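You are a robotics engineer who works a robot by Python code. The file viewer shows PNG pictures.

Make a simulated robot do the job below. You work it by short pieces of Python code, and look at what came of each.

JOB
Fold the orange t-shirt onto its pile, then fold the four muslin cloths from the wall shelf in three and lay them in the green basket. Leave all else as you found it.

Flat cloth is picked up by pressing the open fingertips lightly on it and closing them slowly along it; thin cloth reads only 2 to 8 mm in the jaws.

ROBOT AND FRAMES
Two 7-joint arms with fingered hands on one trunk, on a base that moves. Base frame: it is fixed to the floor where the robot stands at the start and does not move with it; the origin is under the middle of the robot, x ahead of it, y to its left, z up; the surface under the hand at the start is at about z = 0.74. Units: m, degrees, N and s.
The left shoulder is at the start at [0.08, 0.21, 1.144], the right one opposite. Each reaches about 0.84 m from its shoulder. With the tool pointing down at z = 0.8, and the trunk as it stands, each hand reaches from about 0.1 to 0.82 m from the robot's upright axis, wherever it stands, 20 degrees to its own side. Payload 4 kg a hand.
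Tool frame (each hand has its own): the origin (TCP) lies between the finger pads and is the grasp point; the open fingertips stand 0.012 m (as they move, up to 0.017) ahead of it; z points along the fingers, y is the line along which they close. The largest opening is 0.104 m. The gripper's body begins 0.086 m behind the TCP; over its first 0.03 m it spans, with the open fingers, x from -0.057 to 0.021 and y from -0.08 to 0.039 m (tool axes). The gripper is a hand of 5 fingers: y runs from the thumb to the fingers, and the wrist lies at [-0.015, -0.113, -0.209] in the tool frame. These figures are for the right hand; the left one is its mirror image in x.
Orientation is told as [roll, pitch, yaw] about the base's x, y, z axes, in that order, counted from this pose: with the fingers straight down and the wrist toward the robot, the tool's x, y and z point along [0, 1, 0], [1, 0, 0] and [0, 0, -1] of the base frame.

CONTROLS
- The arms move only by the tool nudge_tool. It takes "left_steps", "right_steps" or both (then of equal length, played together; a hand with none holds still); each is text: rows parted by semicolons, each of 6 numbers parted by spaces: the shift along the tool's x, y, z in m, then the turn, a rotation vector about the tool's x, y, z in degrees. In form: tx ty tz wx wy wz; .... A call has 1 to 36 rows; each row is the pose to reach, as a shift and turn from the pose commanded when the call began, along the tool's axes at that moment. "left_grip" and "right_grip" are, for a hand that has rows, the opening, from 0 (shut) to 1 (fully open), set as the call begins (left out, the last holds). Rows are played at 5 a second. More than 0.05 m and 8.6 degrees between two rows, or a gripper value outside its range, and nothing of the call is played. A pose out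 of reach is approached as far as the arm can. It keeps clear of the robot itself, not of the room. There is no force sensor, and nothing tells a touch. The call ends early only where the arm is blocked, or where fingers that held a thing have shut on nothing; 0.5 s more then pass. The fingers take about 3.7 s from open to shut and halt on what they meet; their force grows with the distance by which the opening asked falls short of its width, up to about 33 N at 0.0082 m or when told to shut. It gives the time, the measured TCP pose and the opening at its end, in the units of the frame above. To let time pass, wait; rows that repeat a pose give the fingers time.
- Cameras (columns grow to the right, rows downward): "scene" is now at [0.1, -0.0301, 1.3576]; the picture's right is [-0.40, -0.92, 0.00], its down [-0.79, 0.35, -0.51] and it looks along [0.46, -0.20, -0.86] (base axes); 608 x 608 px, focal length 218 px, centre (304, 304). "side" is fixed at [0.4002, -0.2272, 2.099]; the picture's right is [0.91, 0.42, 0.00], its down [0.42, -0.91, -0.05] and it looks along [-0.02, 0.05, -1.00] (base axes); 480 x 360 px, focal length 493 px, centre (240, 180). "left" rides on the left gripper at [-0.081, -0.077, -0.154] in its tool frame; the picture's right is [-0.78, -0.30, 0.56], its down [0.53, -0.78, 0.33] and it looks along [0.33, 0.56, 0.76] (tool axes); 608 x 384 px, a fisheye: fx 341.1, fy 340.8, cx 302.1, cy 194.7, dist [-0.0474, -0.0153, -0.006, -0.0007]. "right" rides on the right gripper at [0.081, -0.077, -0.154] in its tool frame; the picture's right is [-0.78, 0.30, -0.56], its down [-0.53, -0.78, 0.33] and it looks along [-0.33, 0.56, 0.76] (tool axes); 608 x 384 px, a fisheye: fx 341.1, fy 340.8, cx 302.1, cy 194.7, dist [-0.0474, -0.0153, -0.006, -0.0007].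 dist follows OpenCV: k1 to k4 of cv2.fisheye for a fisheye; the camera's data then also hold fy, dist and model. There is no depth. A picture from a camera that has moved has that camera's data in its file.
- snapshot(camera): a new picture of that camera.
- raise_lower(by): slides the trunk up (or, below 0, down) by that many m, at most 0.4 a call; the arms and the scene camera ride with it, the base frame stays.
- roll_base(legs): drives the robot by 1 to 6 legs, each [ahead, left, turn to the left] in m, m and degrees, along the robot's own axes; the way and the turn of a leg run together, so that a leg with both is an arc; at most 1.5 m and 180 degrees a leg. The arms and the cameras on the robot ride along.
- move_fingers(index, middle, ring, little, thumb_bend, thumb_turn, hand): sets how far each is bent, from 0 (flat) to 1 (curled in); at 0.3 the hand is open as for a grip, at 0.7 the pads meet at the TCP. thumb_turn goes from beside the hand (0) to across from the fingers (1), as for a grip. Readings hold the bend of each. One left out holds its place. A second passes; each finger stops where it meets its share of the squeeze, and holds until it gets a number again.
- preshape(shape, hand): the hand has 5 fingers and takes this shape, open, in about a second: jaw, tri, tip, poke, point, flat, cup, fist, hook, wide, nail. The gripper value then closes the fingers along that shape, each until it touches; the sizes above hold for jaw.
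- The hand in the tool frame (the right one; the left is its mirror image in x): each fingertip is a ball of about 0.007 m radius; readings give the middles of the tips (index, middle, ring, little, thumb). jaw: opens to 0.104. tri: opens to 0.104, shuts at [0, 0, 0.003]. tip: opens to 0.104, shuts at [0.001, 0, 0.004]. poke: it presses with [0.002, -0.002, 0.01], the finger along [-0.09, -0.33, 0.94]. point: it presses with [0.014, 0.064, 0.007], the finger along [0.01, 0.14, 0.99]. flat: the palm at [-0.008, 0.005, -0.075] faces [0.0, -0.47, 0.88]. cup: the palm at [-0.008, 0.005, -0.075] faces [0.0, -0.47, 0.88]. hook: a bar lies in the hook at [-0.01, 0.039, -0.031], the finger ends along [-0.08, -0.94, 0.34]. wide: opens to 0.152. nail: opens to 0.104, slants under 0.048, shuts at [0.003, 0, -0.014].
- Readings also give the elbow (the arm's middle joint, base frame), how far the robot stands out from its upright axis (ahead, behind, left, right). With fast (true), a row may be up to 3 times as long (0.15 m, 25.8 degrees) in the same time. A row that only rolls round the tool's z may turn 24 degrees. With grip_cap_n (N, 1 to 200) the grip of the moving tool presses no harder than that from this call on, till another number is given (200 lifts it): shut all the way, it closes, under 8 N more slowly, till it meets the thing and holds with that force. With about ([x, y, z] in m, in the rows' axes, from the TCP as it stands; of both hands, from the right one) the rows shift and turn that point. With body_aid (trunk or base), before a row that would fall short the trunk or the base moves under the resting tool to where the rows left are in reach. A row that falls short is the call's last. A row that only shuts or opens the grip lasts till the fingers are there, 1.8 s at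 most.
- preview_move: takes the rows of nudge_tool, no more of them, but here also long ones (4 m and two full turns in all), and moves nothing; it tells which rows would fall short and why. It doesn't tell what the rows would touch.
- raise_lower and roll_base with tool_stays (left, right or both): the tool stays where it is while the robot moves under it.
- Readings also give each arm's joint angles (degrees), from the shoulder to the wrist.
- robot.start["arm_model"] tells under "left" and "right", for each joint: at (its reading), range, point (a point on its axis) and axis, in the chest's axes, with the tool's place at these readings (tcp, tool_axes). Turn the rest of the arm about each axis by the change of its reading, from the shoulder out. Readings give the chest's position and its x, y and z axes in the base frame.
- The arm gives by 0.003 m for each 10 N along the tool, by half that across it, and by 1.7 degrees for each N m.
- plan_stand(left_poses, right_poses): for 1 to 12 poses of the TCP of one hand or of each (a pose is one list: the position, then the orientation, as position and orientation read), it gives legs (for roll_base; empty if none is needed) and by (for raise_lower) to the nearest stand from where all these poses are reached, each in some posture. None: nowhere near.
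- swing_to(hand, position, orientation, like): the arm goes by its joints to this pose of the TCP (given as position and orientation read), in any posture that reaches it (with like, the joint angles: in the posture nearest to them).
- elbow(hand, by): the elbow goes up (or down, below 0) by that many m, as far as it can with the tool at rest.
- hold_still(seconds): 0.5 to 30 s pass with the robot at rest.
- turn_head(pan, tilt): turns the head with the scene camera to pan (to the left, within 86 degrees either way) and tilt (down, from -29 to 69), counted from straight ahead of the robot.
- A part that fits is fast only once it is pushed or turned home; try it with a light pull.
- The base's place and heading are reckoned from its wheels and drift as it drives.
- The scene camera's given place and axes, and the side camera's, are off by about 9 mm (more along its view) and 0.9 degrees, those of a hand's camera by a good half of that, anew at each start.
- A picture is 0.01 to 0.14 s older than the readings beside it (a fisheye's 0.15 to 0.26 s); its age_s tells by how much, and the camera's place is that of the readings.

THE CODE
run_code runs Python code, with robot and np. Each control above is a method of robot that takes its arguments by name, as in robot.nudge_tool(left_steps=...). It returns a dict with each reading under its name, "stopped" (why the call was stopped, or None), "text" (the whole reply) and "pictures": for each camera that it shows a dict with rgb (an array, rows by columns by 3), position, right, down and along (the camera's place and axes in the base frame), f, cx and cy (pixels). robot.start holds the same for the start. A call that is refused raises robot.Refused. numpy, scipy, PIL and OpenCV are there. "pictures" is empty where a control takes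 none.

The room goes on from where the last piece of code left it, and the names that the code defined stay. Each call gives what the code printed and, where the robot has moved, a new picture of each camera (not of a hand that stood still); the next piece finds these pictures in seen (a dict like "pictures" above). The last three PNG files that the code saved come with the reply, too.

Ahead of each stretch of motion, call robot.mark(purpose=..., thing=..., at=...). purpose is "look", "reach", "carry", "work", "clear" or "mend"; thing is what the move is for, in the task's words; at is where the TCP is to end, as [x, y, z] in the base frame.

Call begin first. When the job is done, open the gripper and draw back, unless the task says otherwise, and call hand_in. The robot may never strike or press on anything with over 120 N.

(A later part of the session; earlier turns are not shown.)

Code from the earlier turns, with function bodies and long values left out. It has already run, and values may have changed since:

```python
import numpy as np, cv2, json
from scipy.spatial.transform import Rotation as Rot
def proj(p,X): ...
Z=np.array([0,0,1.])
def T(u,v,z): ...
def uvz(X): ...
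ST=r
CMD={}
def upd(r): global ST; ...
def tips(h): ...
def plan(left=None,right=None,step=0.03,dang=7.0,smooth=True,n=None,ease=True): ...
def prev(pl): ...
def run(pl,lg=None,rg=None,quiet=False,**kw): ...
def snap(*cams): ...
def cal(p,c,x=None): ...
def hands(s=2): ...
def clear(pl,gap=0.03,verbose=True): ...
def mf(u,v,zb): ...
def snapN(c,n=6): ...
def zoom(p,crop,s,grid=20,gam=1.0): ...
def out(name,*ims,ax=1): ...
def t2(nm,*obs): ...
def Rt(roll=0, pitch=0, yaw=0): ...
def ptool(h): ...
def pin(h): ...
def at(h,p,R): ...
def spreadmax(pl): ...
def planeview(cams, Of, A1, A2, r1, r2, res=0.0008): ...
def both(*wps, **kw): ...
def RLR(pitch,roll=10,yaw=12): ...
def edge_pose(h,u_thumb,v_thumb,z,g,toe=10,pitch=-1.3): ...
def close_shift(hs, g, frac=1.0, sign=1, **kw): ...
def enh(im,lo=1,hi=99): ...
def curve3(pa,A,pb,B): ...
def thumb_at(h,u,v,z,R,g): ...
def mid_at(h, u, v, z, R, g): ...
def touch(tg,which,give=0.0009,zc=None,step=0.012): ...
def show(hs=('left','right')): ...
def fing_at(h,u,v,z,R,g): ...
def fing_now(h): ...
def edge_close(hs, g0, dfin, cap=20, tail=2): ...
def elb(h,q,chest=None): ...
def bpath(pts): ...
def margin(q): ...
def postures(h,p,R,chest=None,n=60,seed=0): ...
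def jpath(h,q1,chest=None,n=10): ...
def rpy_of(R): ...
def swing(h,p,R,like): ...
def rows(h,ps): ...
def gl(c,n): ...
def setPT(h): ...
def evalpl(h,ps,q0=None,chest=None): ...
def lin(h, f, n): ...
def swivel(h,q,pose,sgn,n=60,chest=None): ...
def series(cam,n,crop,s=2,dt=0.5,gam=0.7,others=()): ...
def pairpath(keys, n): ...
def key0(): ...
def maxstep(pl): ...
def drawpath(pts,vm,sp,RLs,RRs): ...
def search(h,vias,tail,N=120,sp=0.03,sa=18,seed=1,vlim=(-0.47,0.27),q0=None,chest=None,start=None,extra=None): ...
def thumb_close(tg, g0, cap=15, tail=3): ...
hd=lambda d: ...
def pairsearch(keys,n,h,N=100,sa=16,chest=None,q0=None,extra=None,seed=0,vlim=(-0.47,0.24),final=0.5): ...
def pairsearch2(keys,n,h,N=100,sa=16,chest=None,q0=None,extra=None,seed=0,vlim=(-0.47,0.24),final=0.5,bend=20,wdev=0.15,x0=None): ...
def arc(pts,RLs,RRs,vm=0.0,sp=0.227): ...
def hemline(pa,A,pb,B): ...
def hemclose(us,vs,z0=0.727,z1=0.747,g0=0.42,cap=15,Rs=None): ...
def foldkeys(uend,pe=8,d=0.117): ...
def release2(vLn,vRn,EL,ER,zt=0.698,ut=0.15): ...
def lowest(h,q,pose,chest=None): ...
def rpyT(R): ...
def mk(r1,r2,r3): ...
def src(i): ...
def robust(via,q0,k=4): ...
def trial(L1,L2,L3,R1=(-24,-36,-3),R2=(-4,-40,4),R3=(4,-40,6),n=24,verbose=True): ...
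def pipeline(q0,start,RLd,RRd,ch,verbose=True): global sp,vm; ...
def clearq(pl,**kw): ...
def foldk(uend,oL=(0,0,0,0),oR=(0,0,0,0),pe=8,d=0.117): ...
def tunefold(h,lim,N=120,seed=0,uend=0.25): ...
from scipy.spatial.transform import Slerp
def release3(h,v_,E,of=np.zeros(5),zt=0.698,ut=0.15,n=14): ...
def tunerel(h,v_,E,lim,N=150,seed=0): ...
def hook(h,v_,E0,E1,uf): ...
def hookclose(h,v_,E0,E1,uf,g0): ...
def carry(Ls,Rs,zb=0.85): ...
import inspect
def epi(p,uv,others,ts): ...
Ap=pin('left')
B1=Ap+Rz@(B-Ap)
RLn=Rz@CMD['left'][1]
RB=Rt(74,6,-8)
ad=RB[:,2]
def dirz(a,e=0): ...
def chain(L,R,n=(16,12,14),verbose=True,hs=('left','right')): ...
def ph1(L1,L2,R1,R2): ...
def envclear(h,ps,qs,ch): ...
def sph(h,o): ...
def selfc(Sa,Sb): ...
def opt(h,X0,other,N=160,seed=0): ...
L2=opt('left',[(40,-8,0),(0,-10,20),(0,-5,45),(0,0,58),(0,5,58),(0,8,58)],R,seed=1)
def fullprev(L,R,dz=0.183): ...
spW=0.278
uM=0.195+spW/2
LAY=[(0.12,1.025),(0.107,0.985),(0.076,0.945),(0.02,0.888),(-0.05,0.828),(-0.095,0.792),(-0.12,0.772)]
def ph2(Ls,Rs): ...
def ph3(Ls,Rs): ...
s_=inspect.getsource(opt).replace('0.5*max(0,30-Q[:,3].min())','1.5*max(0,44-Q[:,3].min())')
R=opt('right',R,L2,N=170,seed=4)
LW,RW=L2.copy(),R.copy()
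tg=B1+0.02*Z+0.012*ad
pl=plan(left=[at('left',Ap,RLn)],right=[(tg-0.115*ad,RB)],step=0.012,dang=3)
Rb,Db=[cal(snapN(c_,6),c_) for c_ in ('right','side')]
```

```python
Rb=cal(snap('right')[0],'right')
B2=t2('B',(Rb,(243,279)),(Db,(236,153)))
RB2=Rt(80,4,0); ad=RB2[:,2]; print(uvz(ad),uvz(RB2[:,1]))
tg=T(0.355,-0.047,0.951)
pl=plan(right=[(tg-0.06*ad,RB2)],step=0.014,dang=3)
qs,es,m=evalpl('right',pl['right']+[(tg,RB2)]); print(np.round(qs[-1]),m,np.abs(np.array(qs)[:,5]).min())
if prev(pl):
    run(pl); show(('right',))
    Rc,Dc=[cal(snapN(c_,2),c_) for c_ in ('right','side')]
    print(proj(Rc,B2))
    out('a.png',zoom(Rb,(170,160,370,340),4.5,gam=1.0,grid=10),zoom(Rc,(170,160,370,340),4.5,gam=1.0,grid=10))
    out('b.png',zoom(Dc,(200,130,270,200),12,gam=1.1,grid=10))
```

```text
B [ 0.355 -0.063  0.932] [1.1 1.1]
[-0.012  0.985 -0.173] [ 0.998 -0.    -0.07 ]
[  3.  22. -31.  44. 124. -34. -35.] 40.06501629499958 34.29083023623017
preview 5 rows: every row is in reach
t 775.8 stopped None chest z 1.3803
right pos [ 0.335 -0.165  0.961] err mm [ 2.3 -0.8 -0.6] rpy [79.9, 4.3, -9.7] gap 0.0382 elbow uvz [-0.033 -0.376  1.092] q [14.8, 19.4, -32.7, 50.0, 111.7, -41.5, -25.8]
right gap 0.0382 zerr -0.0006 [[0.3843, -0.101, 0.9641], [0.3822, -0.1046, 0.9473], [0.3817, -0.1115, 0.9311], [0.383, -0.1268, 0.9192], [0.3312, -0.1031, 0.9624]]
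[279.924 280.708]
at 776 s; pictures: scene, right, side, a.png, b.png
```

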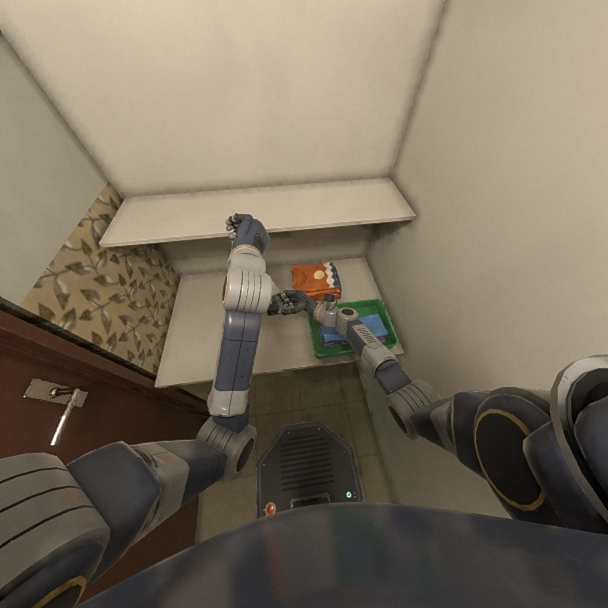

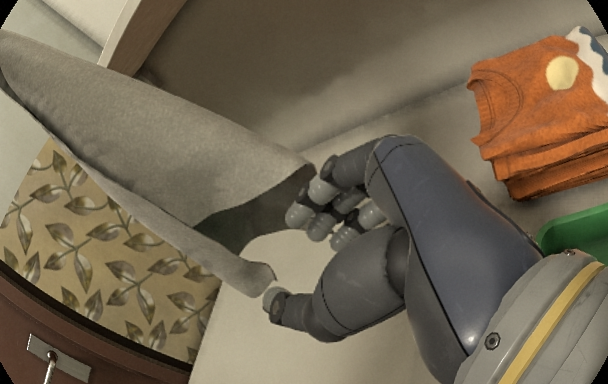

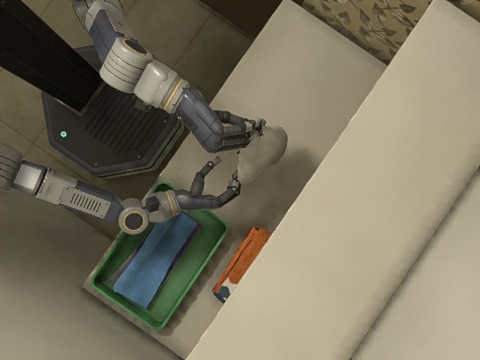

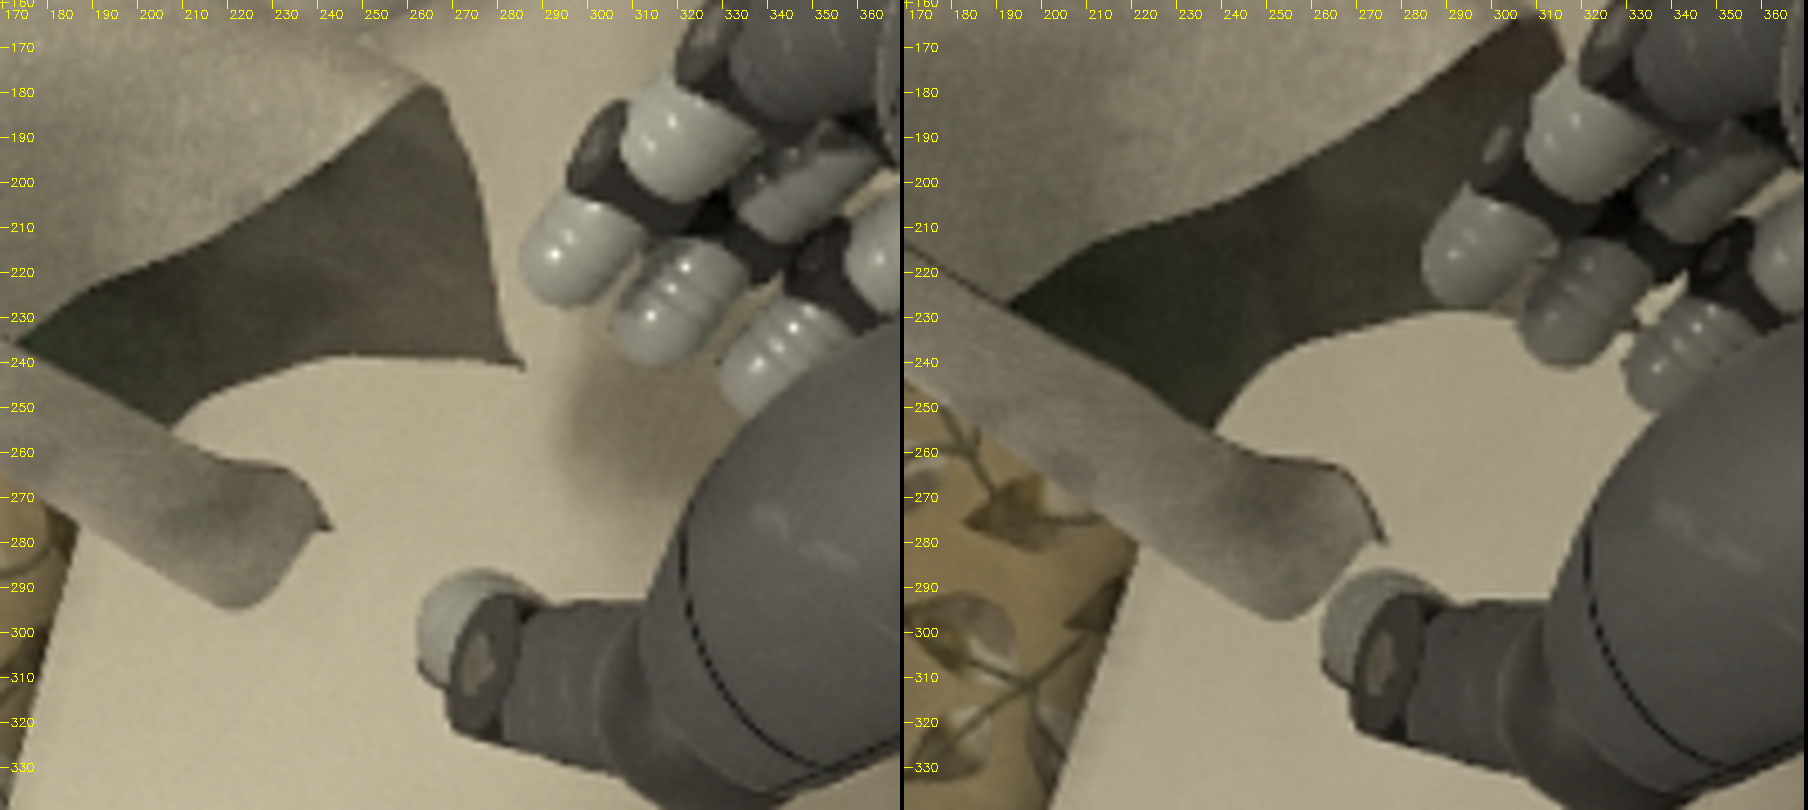

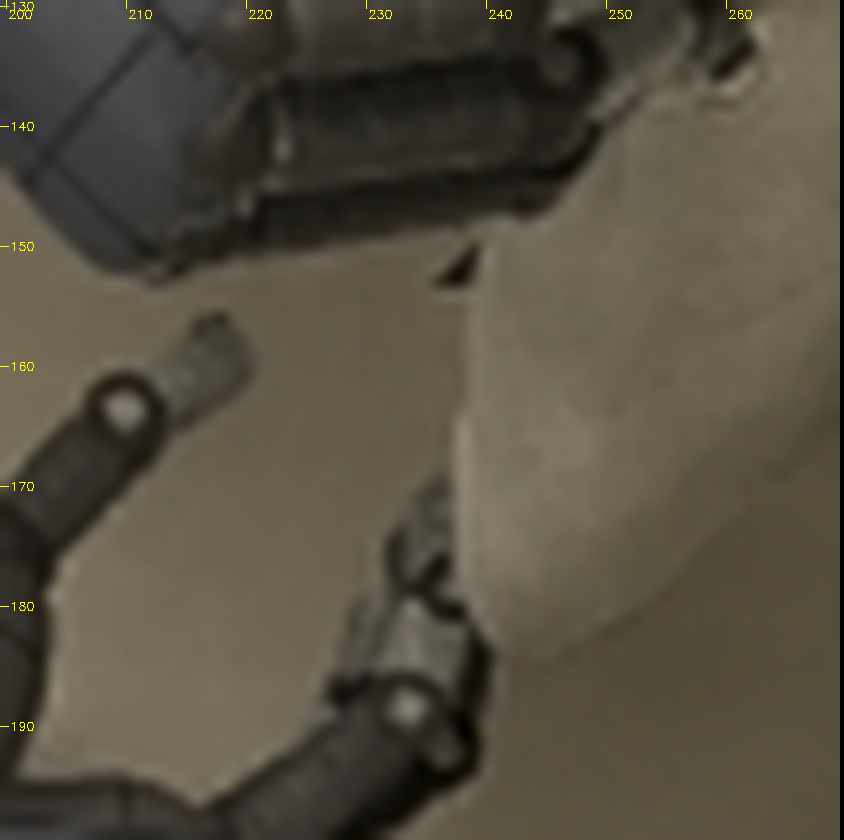

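```python
Bq=t2('B',(Rb,(243.5,277.3)),(Rc,(276.5,280.5)),(Dc,(236,153)))
t2('B rr',(Rb,(243.5,277.3)),(Rc,(276.5,280.5)))
H1=t2('bend',(Rb,(232.5,263.5)),(Rc,(265.5,263.5)))
H2=t2('bend2',(Rb,(218,261)),(Rc,(249,260.5)))
S_=t2('bottom',(Rb,(222,295)),(Rc,(253,297.5)))
G_=t2('bulge',(Rb,(265,178)),(Rc,(310,163)))
for X in (Bq,H1,H2,S_,G_): print((RB2.T@(X-tg)).round(4), np.linalg.norm(X-Ap).round(3))
```

```text
B [ 0.355 -0.064  0.934] [0.9 1.5 1.1]
B rr [ 0.347 -0.082  0.948] [0.7 0.7]
bend [ 0.356 -0.075  0.955] [0.2 0.2]
bend2 [ 0.356 -0.066  0.963] [0.2 0.2]
bottom [ 0.343 -0.034  0.93 ] [0.3 0.3]
bulge [ 0.409 -0.119  0.976] [0.8 0.8]
[-0.02   0.001 -0.013] 0.314
[-0.     0.001 -0.028] 0.294
[ 0.009  0.001 -0.021] 0.285
[-0.019 -0.011  0.017] 0.317
[ 0.016  0.052 -0.076] 0.285
at 776 s; pictures: none, as the robot has not moved
```

```python
tg=T(0.354,-0.048,0.954)
p0=CMD['right'][0]
run({'right':[(p0+(tg-p0)*f,RB2) for f in (0.18,0.42,0.66,0.85,0.96,1)]},quiet=True)
Rd=cal(snap('right')[0],'right')
out('a.png',zoom(Rd,(200,150,400,340),5,gam=0.9,grid=10))
```

```text
at 777 s; pictures: scene, right, side, a.png
```

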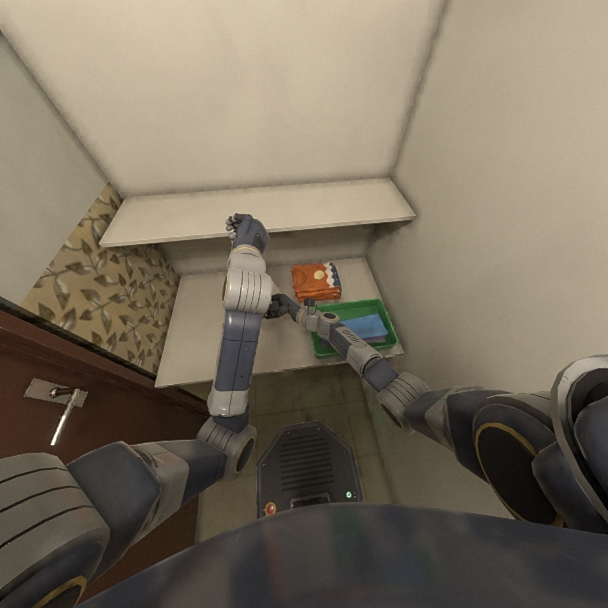

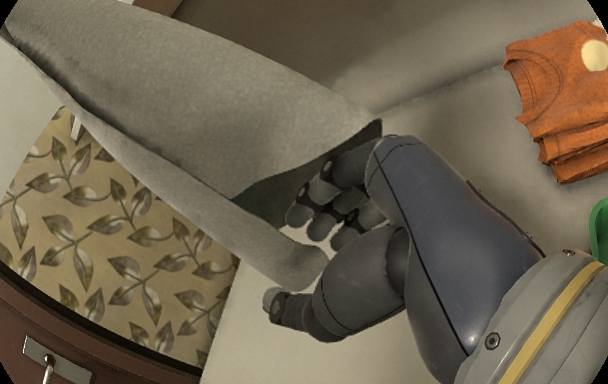

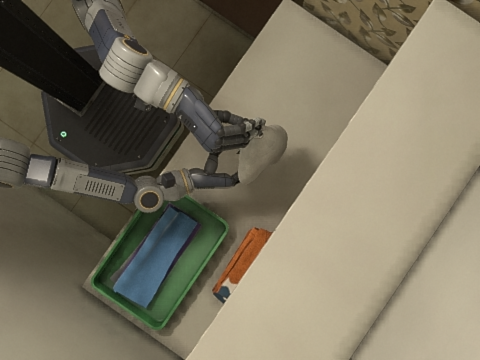

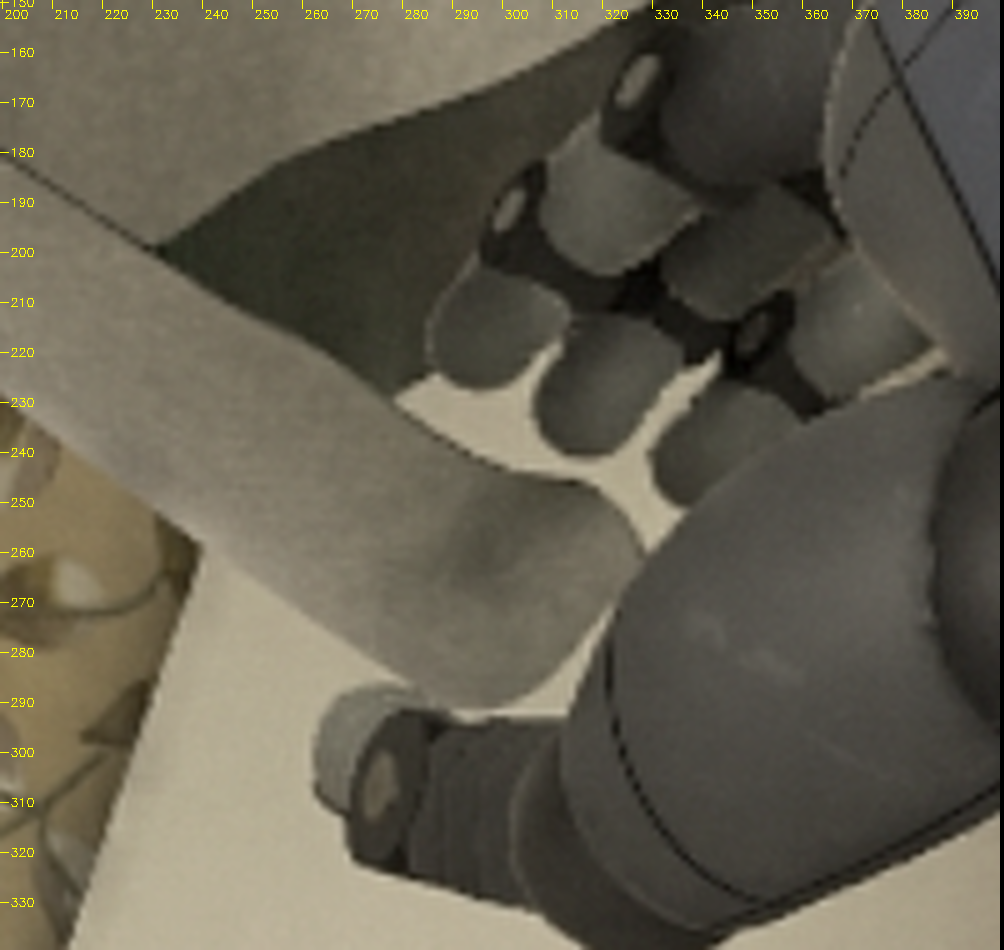

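```python
H1=t2('bend',(Rb,(232.5,263.5)),(Rc,(265.5,263.5)),(Rd,(318,247)))
H2=t2('bend2',(Rb,(218,261)),(Rc,(249,260.5)),(Rd,(299,243.5)))
S_=t2('bottom',(Rb,(222,295)),(Rc,(253,297.5)),(Rd,(295,291)))
for X in (H1,H2,S_): print((RB2.T@(X-tg)).round(4), np.linalg.norm(X-Ap).round(3))
print(proj(Rd,tg+0.004*RB2[:,2]))
if (RB2.T@(H2-tg))[2]<-0.004:
    run({'right':[(tg,RB2)]*9},rg=0,grip_cap_n=15); show(('right',))
    Re=cal(snap('right')[0],'right')
    out('a.png',zoom(Re,(200,150,400,340),5,gam=0.9,grid=10))
```

```text
bend [ 0.362 -0.06   0.945] [1.  0.7 1.1]
bend2 [ 0.359 -0.059  0.958] [1.1 0.4 1.4]
bottom [ 0.344 -0.027  0.926] [0.7 0.5 0.9]
[-0.01   0.009 -0.01 ] 0.302
[ 0.003  0.004 -0.011] 0.289
[-0.025 -0.008  0.026] 0.321
[285.755 255.751]
t 781.3 stopped None chest z 1.3802
right pos [ 0.343 -0.108  0.953] err mm [ 2.1 -0.9 -1.4] rpy [79.9, 4.3, -9.7] gap 0.0 elbow uvz [-0.017 -0.361  1.095] q [3.7, 21.6, -32.3, 45.6, 122.5, -33.8, -33.0]
right gap 0.0 zerr -0.0014 [[0.361, -0.0425, 0.9621], [0.3561, -0.0469, 0.9408], [0.354, -0.0524, 0.9251], [0.354, -0.0682, 0.9138], [0.3495, -0.0433, 0.9545]]
at 782 s; pictures: scene, right, side, a.png
```

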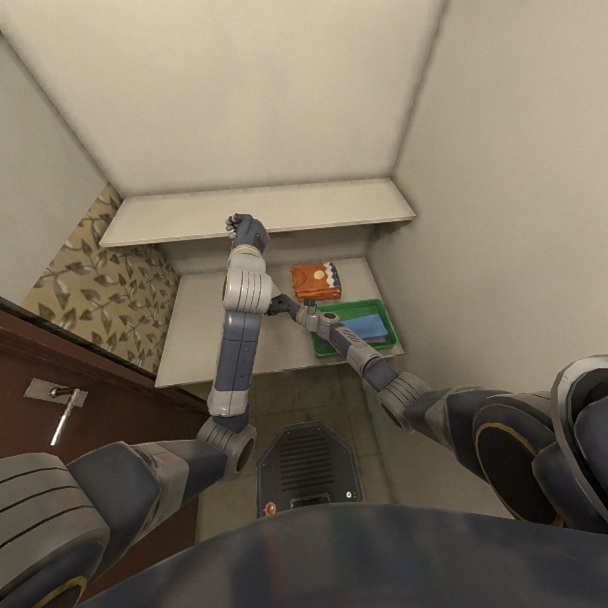

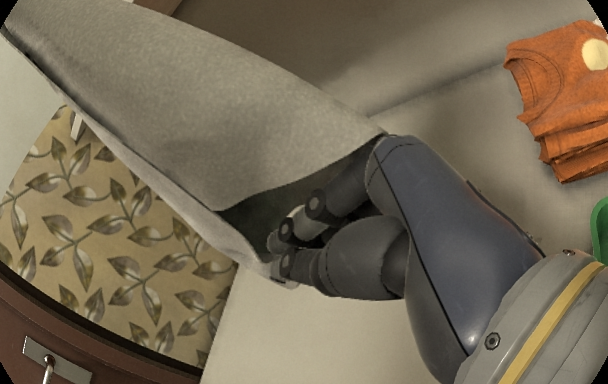

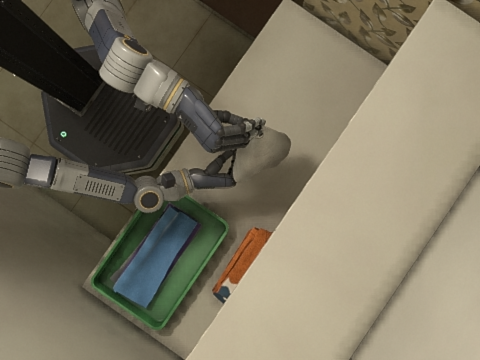

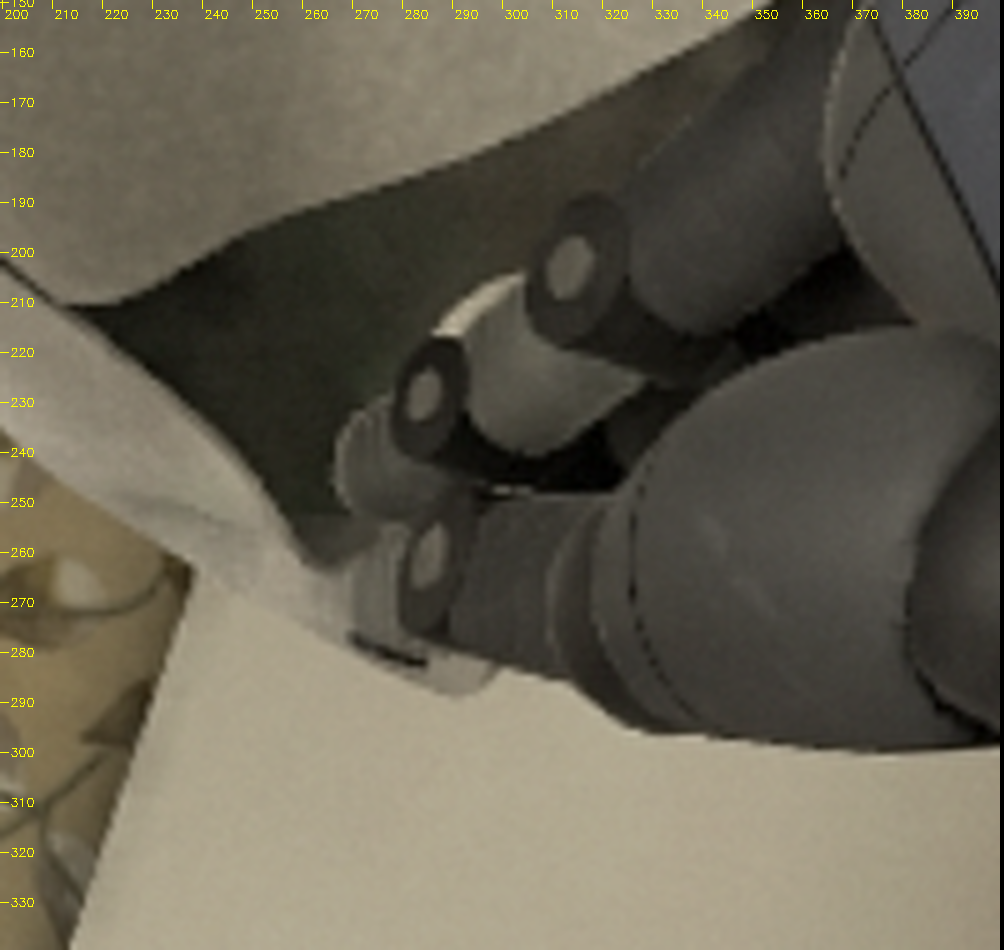

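```python
for h in ('left','right'):
    t=np.array(ST[h+'_fingertips']); print(h,t.tolist(),np.linalg.norm(t[:3]-t[4],axis=1).round(4),ST[h+'_bend'],ST[h+'_finger_gap'])
Re=cal(snapN('right',6),'right'); De=cal(snapN('side',6),'side'); Le=cal(snapN('left',3),'left')
out('a.png',zoom(Re,(230,210,330,300),11,gam=0.8,grid=10))
out('b.png',zoom(De,(210,130,270,190),14,gam=0.9,grid=10))
print([proj(Re,x).round(1) for x in tips('right')]); print([proj(De,x).round(1) for x in tips('right')]); print([proj(Le,x).round(1) for x in tips('right')])
```

```text
left [[-0.0015, 0.0082, 0.0048], [0.01, -0.0058, 0.0001], [0.0287, -0.0003, 0.0012], [0.0428, 0.0013, -0.0124], [-0.0012, -0.0012, 0.0018]] [0.01  0.012 0.03 ] [0.64, 0.74, 0.72, 0.72, 0.7, 1.0] 0.0
right [[0.0107, 0.004, 0.0043], [-0.0113, 0.0007, 0.0037], [-0.0278, -0.0002, 0.0011], [-0.0417, 0.0006, -0.0125], [0.0023, -0.0069, 0.0049]] [0.014 0.016 0.031] [0.66, 0.71, 0.71, 0.72, 0.7, 1.0] 0.0
[array([276.4, 239.3]), array([305.2, 261.4]), array([328.3, 273.9]), array([359.9, 278.6]), array([281.7, 262.6])]
[array([242.8, 145.4]), array([240. , 146.8]), array([238., 149.]), array([234.4, 154.9]), array([238.5, 143.3])]
[array([637.8, 133.4]), array([647. , 124.4]), array([651.2, 115.7]), array([650.4,  96.2]), array([647.4, 132.6])]
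at 782 s; pictures: a.png, b.png
```

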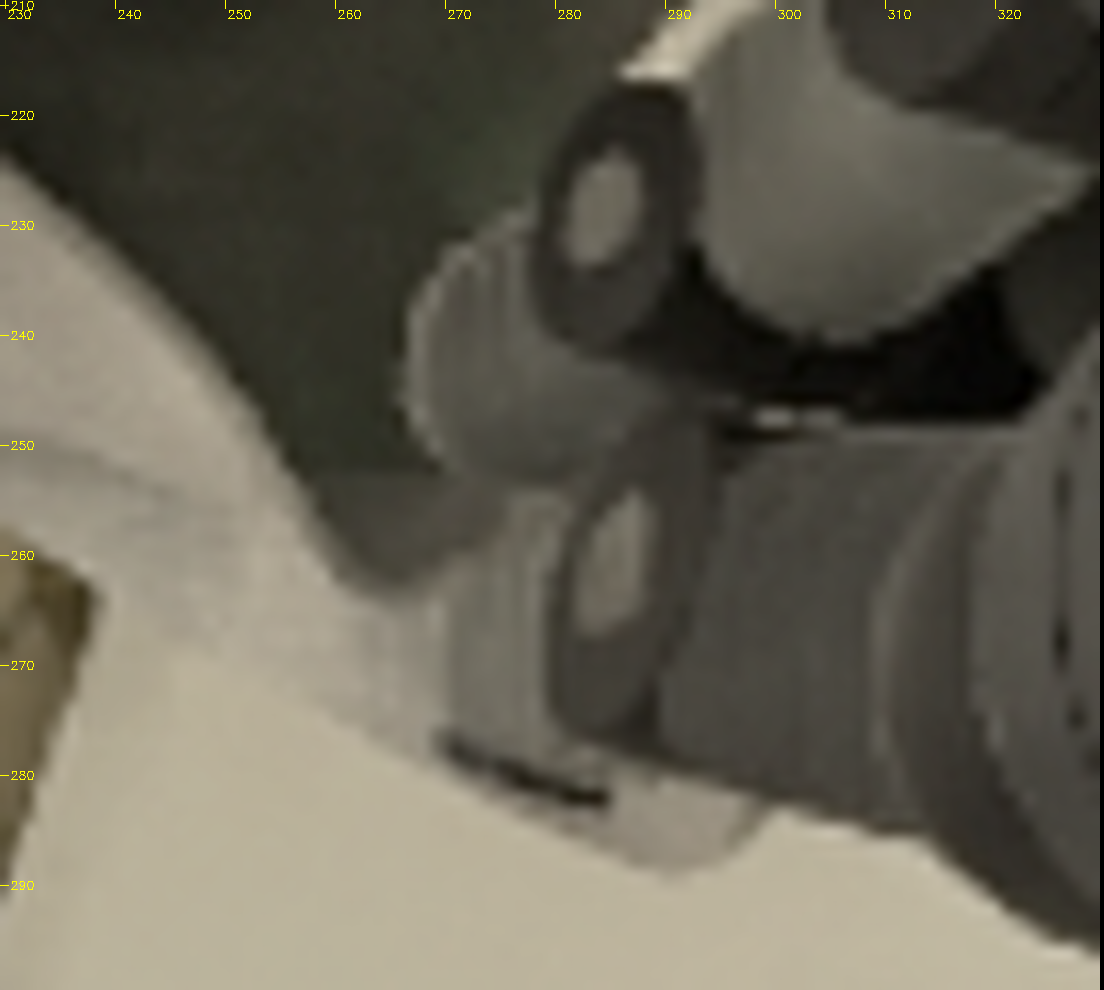

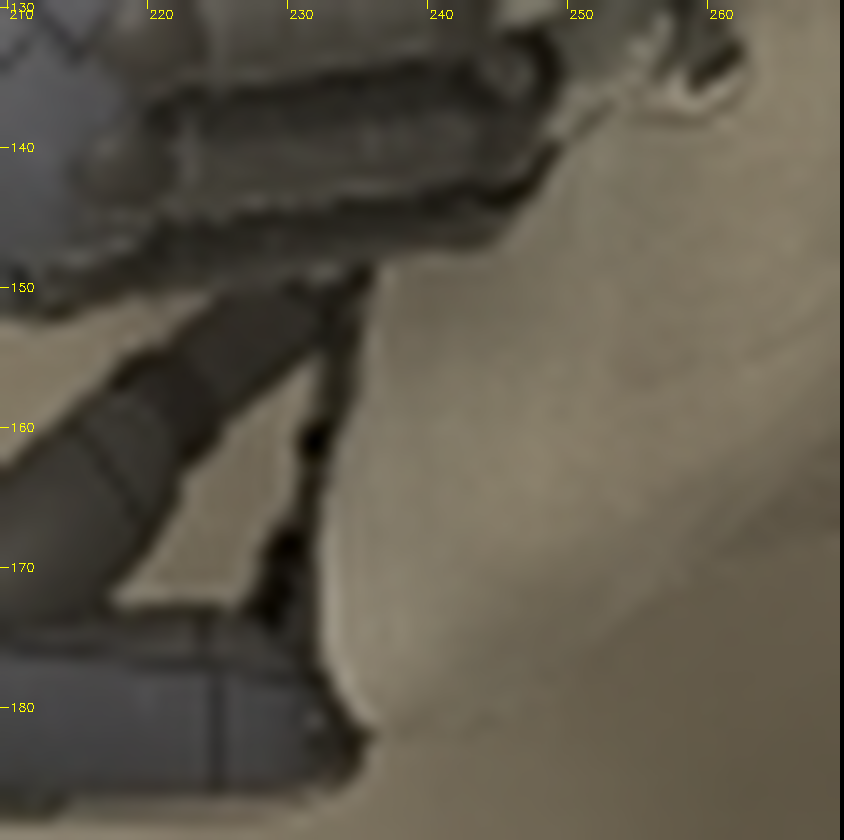

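```python
setPT('right'); kg=key0(); print(uvz(pin('left')),uvz(pin('right')),kg[3])
qg={h:np.array(ST[h+'_joint angles']) for h in ('left','right')}
def ph1(L1,L2,R1,R2):
    return [kg,(0.5,T(0.35,-0.015,1.15),dirz(10,45),0.282,Rt(*L1),Rt(*R1)),(1,T(0.33,0.03,1.245),dirz(30),spW,Rt(*L2),Rt(*R2))]
_=chain(LW,RW)
p1=pairpath(ph1(LW[0],LW[1],RW[0],RW[1]),24); print(maxstep(p1)); c=clear(p1)
if prev(p1) and c>0.02:
    robot.mark(purpose='work',thing='white muslin cloth',at=[round(float(x),3) for x in p1['right'][-1][0]])
    run({h:p1[h][:9] for h in p1})
    Re=cal(snap('right')[0],'right')
    out('a.png',zoom(Re,(200,190,380,340),6,gam=0.9,grid=10))
```

```text
[ 0.375 -0.03   1.245] [ 0.354 -0.044  0.953] 0.29311329402910746
left 11 [-36.  42.  56. 136. -19. -96. -19.] [ 0.04 -0.05  1.15] ev -0.05 0.0 mb 64.0 q4min 109.0 err 0.000
left 10 [ -63.   49.   44.  111.  -86. -105.   38.] [-0.03 -0.1   0.99] ev -0.1 -0.04 mb 89.0 q4min 111.0 err 0.000
left 10 [-88.  37.  58.  74. -60. -96.  96.] [-0.13 -0.08  0.95] ev -0.09 -0.06 mb 96.0 q4min 74.0 err 0.000
right 39 [  5.  56. -41.  92.  24. -76.  26.] [ 0.13 -0.38  1.2 ] ev -0.39 -0.37 mb 24.0 q4min 50.0 err 0.000
right 39 [ -2.  55. -35.  47. 106. -28. -59.] [ 0.16 -0.29  1.01] ev -0.36 -0.29 mb 21.0 q4min 47.0 err 0.000
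right 44 [ 17.  58. -73.  47.  60. -47. -40.] [ 0.17 -0.38  1.03] ev -0.38 -0.29 mb 29.0 q4min 46.0 err 0.000
[(np.float64(0.011), np.float64(5.0)), (np.float64(0.019), np.float64(5.0))]
left end q [-36.  42.  56. 136. -19. -96. -19.] joint margin 11 (j4,row 23)
right end q [  4.  56. -40.  92.  23. -77.  25.] joint margin 38 (j6,row 23)
{}
preview 24 rows: every row is in reach
t 784.0 stopped None chest z 1.3806
left pos [ 0.353 -0.006  1.246] err mm [ 2.3  0.8 -1.4] rpy [39.8, -4.7, -28.2] gap 0.0 elbow uvz [ 0.037 -0.048  1.148] q [-37.9, 42.9, 24.3, 109.9, -41.6, -91.2, -43.0]
right pos [ 0.341 -0.168  1.016] err mm [ 1.9 -1.3 -1.2] rpy [49.5, -18.3, -10.9] gap 0.0 elbow uvz [-0.071 -0.374  1.084] q [22.3, 12.2, -42.6, 80.1, 55.4, -25.2, -1.2]
at 784 s; pictures: scene, right, left, side, a.png
```

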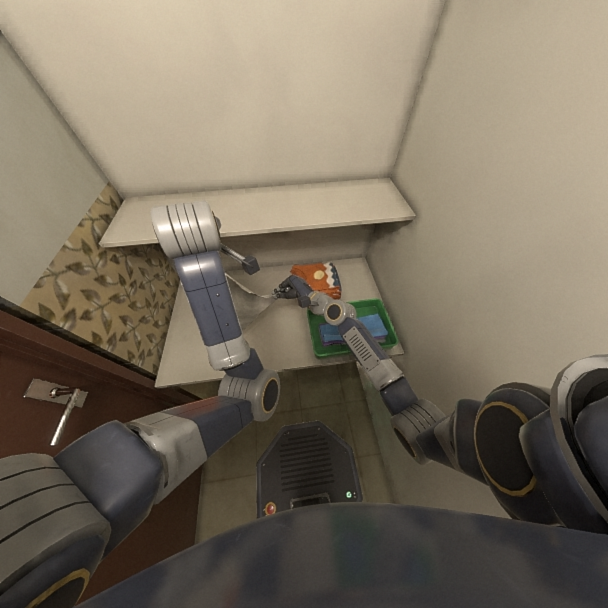

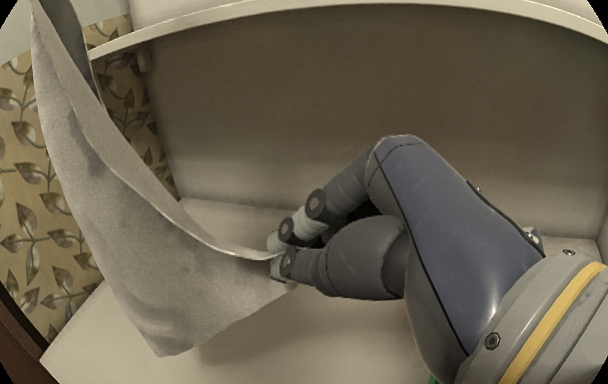

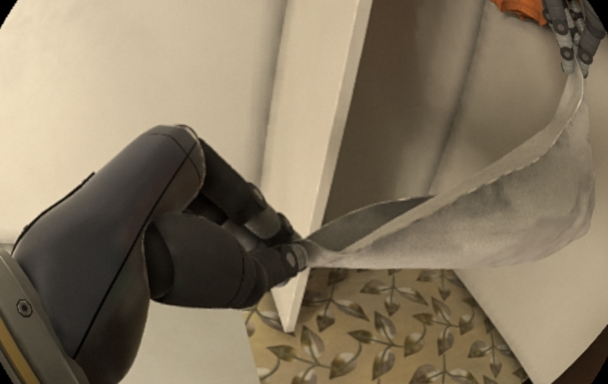

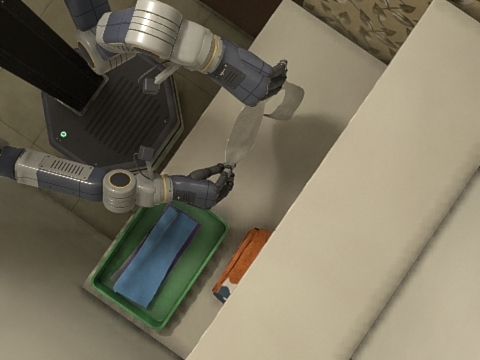

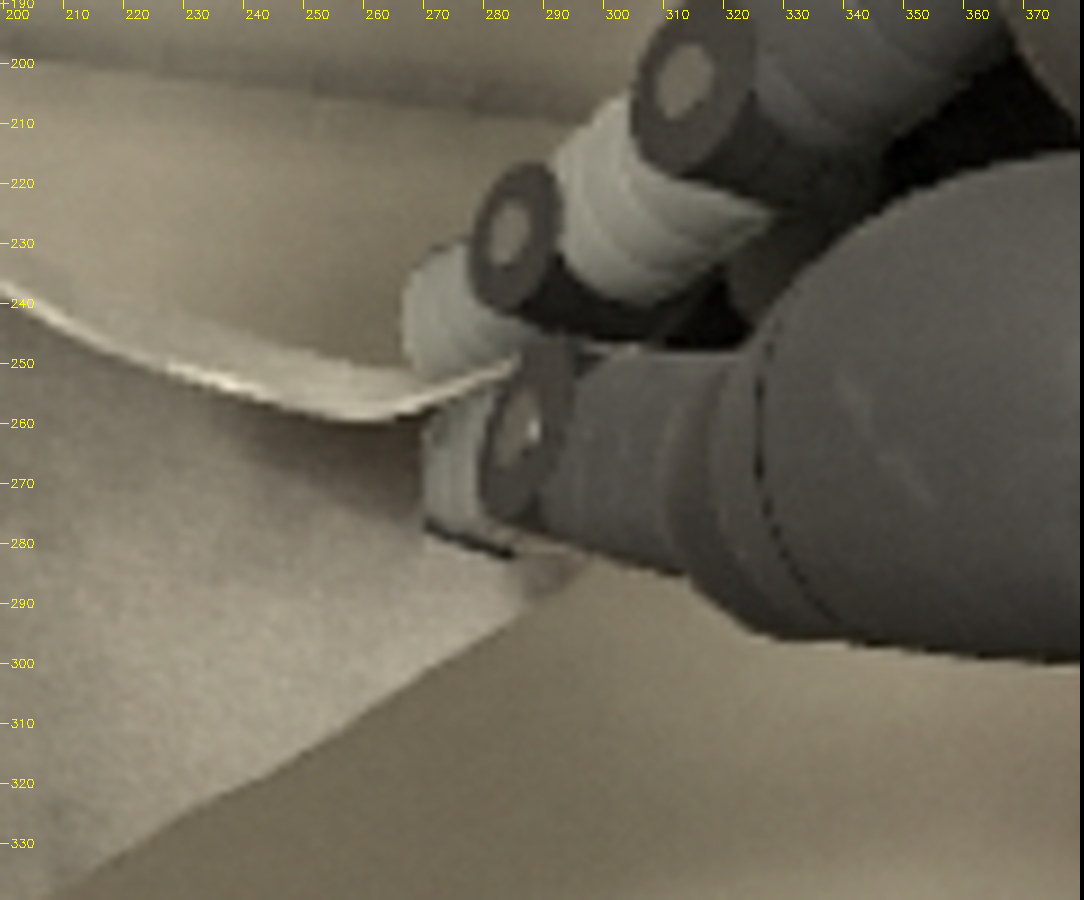

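```python
spW=0.286
ks=[key0(),(0.3,T(0.346,-0.008,1.175),dirz(14,33),0.286,Rt(18,-8,0),Rt(27,-25,8)),(1,T(0.33,0.03,1.245),dirz(30),spW,Rt(*LW[1]),Rt(*RW[1]))]
p1=pairpath(ks,15); print(maxstep(p1)); c=clear(p1)
if prev(p1) and c>0.02:
    run(p1); hands()
```

```text
[(np.float64(0.013), np.float64(6.2)), (np.float64(0.02), np.float64(5.0))]
left end q [-37.  44.  58. 136. -19. -96. -22.] joint margin 11 (j4,row 14)
right end q [  4.  55. -38.  92.  23. -77.  24.] joint margin 38 (j6,row 14)
{}
preview 15 rows: every row is in reach
t 790.6 stopped None chest z 1.3802
left pos [0.285 0.106 1.247] err mm [ 2.4  0.2 -1.2] rpy [-10.8, -22.0, 15.1] gap 0.0 elbow uvz [ 0.042 -0.059  1.157] q [-36.9, 44.0, 58.3, 136.1, -19.3, -96.3, -22.0]
right pos [ 0.381 -0.162  1.248] err mm [ 2.9 -0.9 -0.9] rpy [5.9, -20.1, 13.1] gap 0.0 elbow uvz [ 0.126 -0.377  1.198] q [4.8, 55.6, -39.5, 91.6, 23.5, -76.4, 24.7]
at 791 s; pictures: scene, right, left, side, a.png
```

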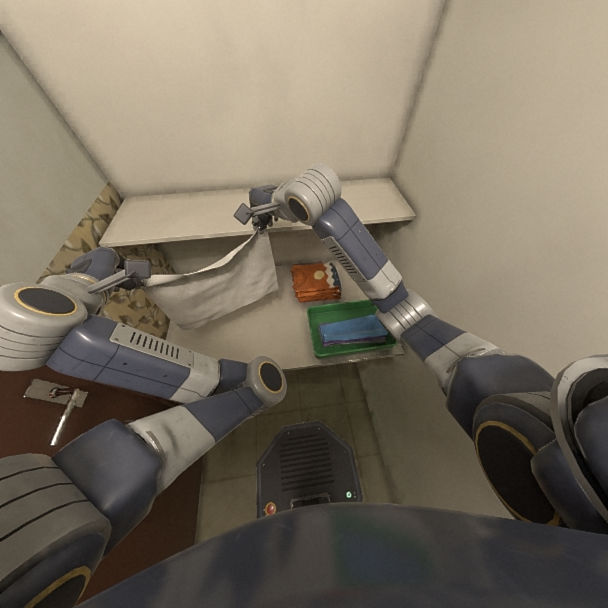

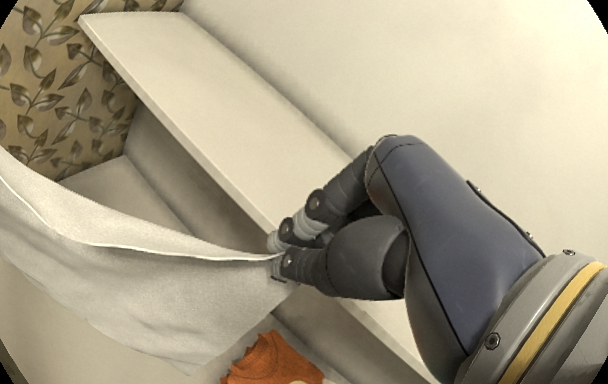

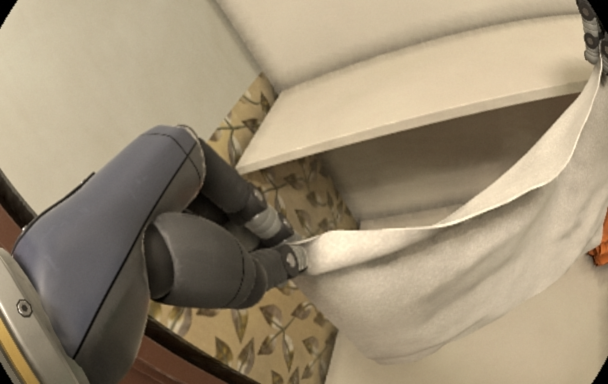

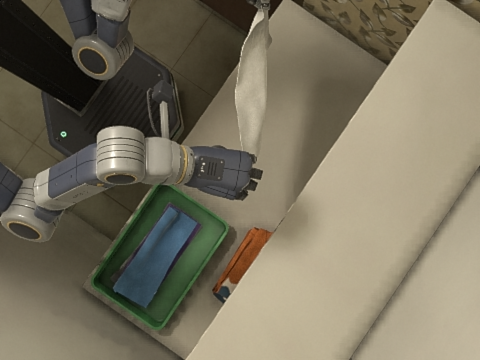

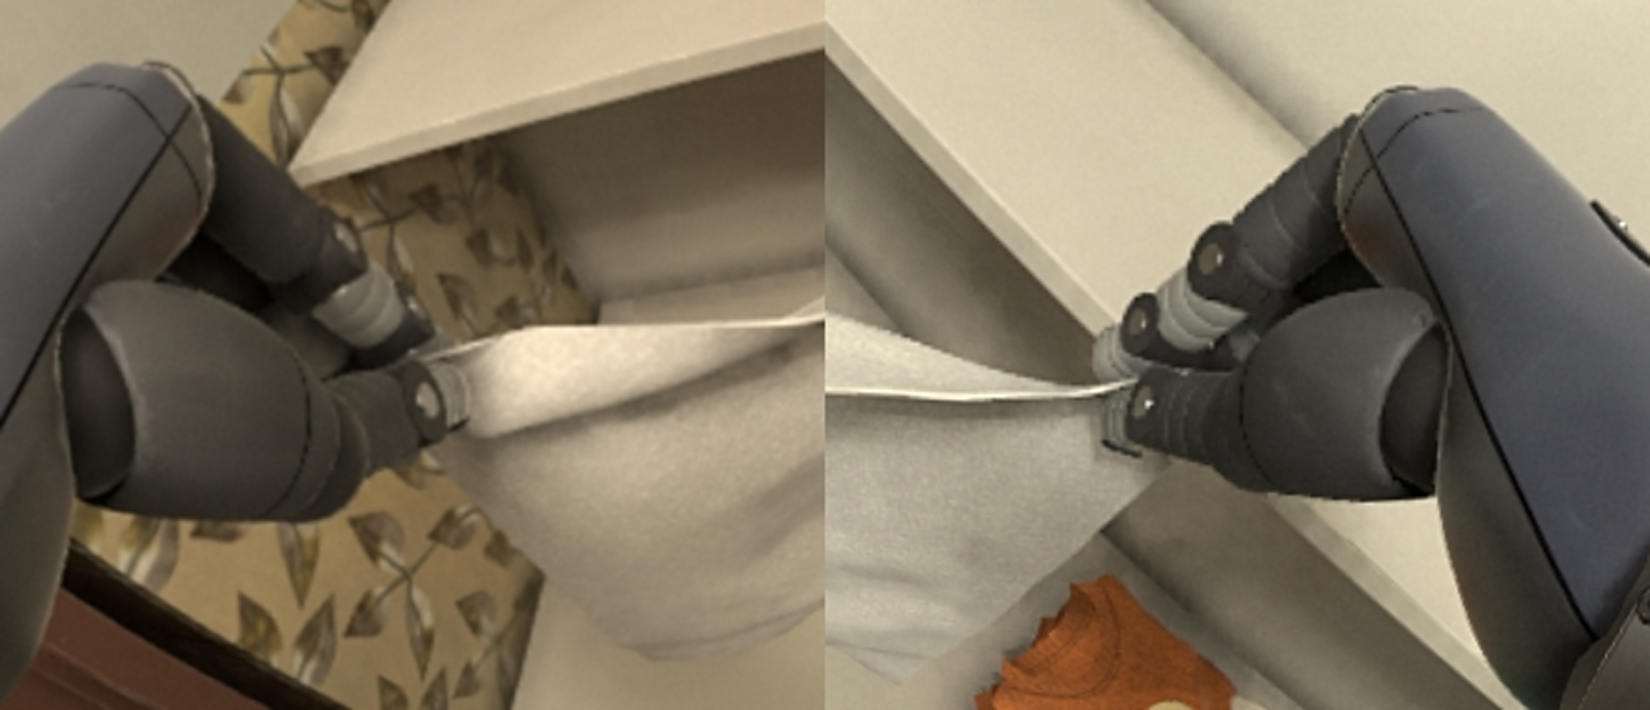

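```python
La,Ra,Sn,Dn=[cal(snapN(c_,4),c_) for c_ in ('left','right','scene','side')]
out('a.png',zoom(Sn,(130,215,300,345),8,gam=1.0,grid=10))
out('b.png',zoom(La,(280,40,608,384),3,gam=1.0,grid=20),zoom(Ra,(0,130,310,384),3,gam=1.0,grid=20))
out('c.png',zoom(Dn,(215,0,295,175),6,gam=1.0,grid=10))
print(uvz(pin('left')),uvz(pin('right')))
```

```text
[0.259 0.154 1.245] [ 0.401 -0.094  1.245]
at 796 s; pictures: a.png, b.png, c.png
```

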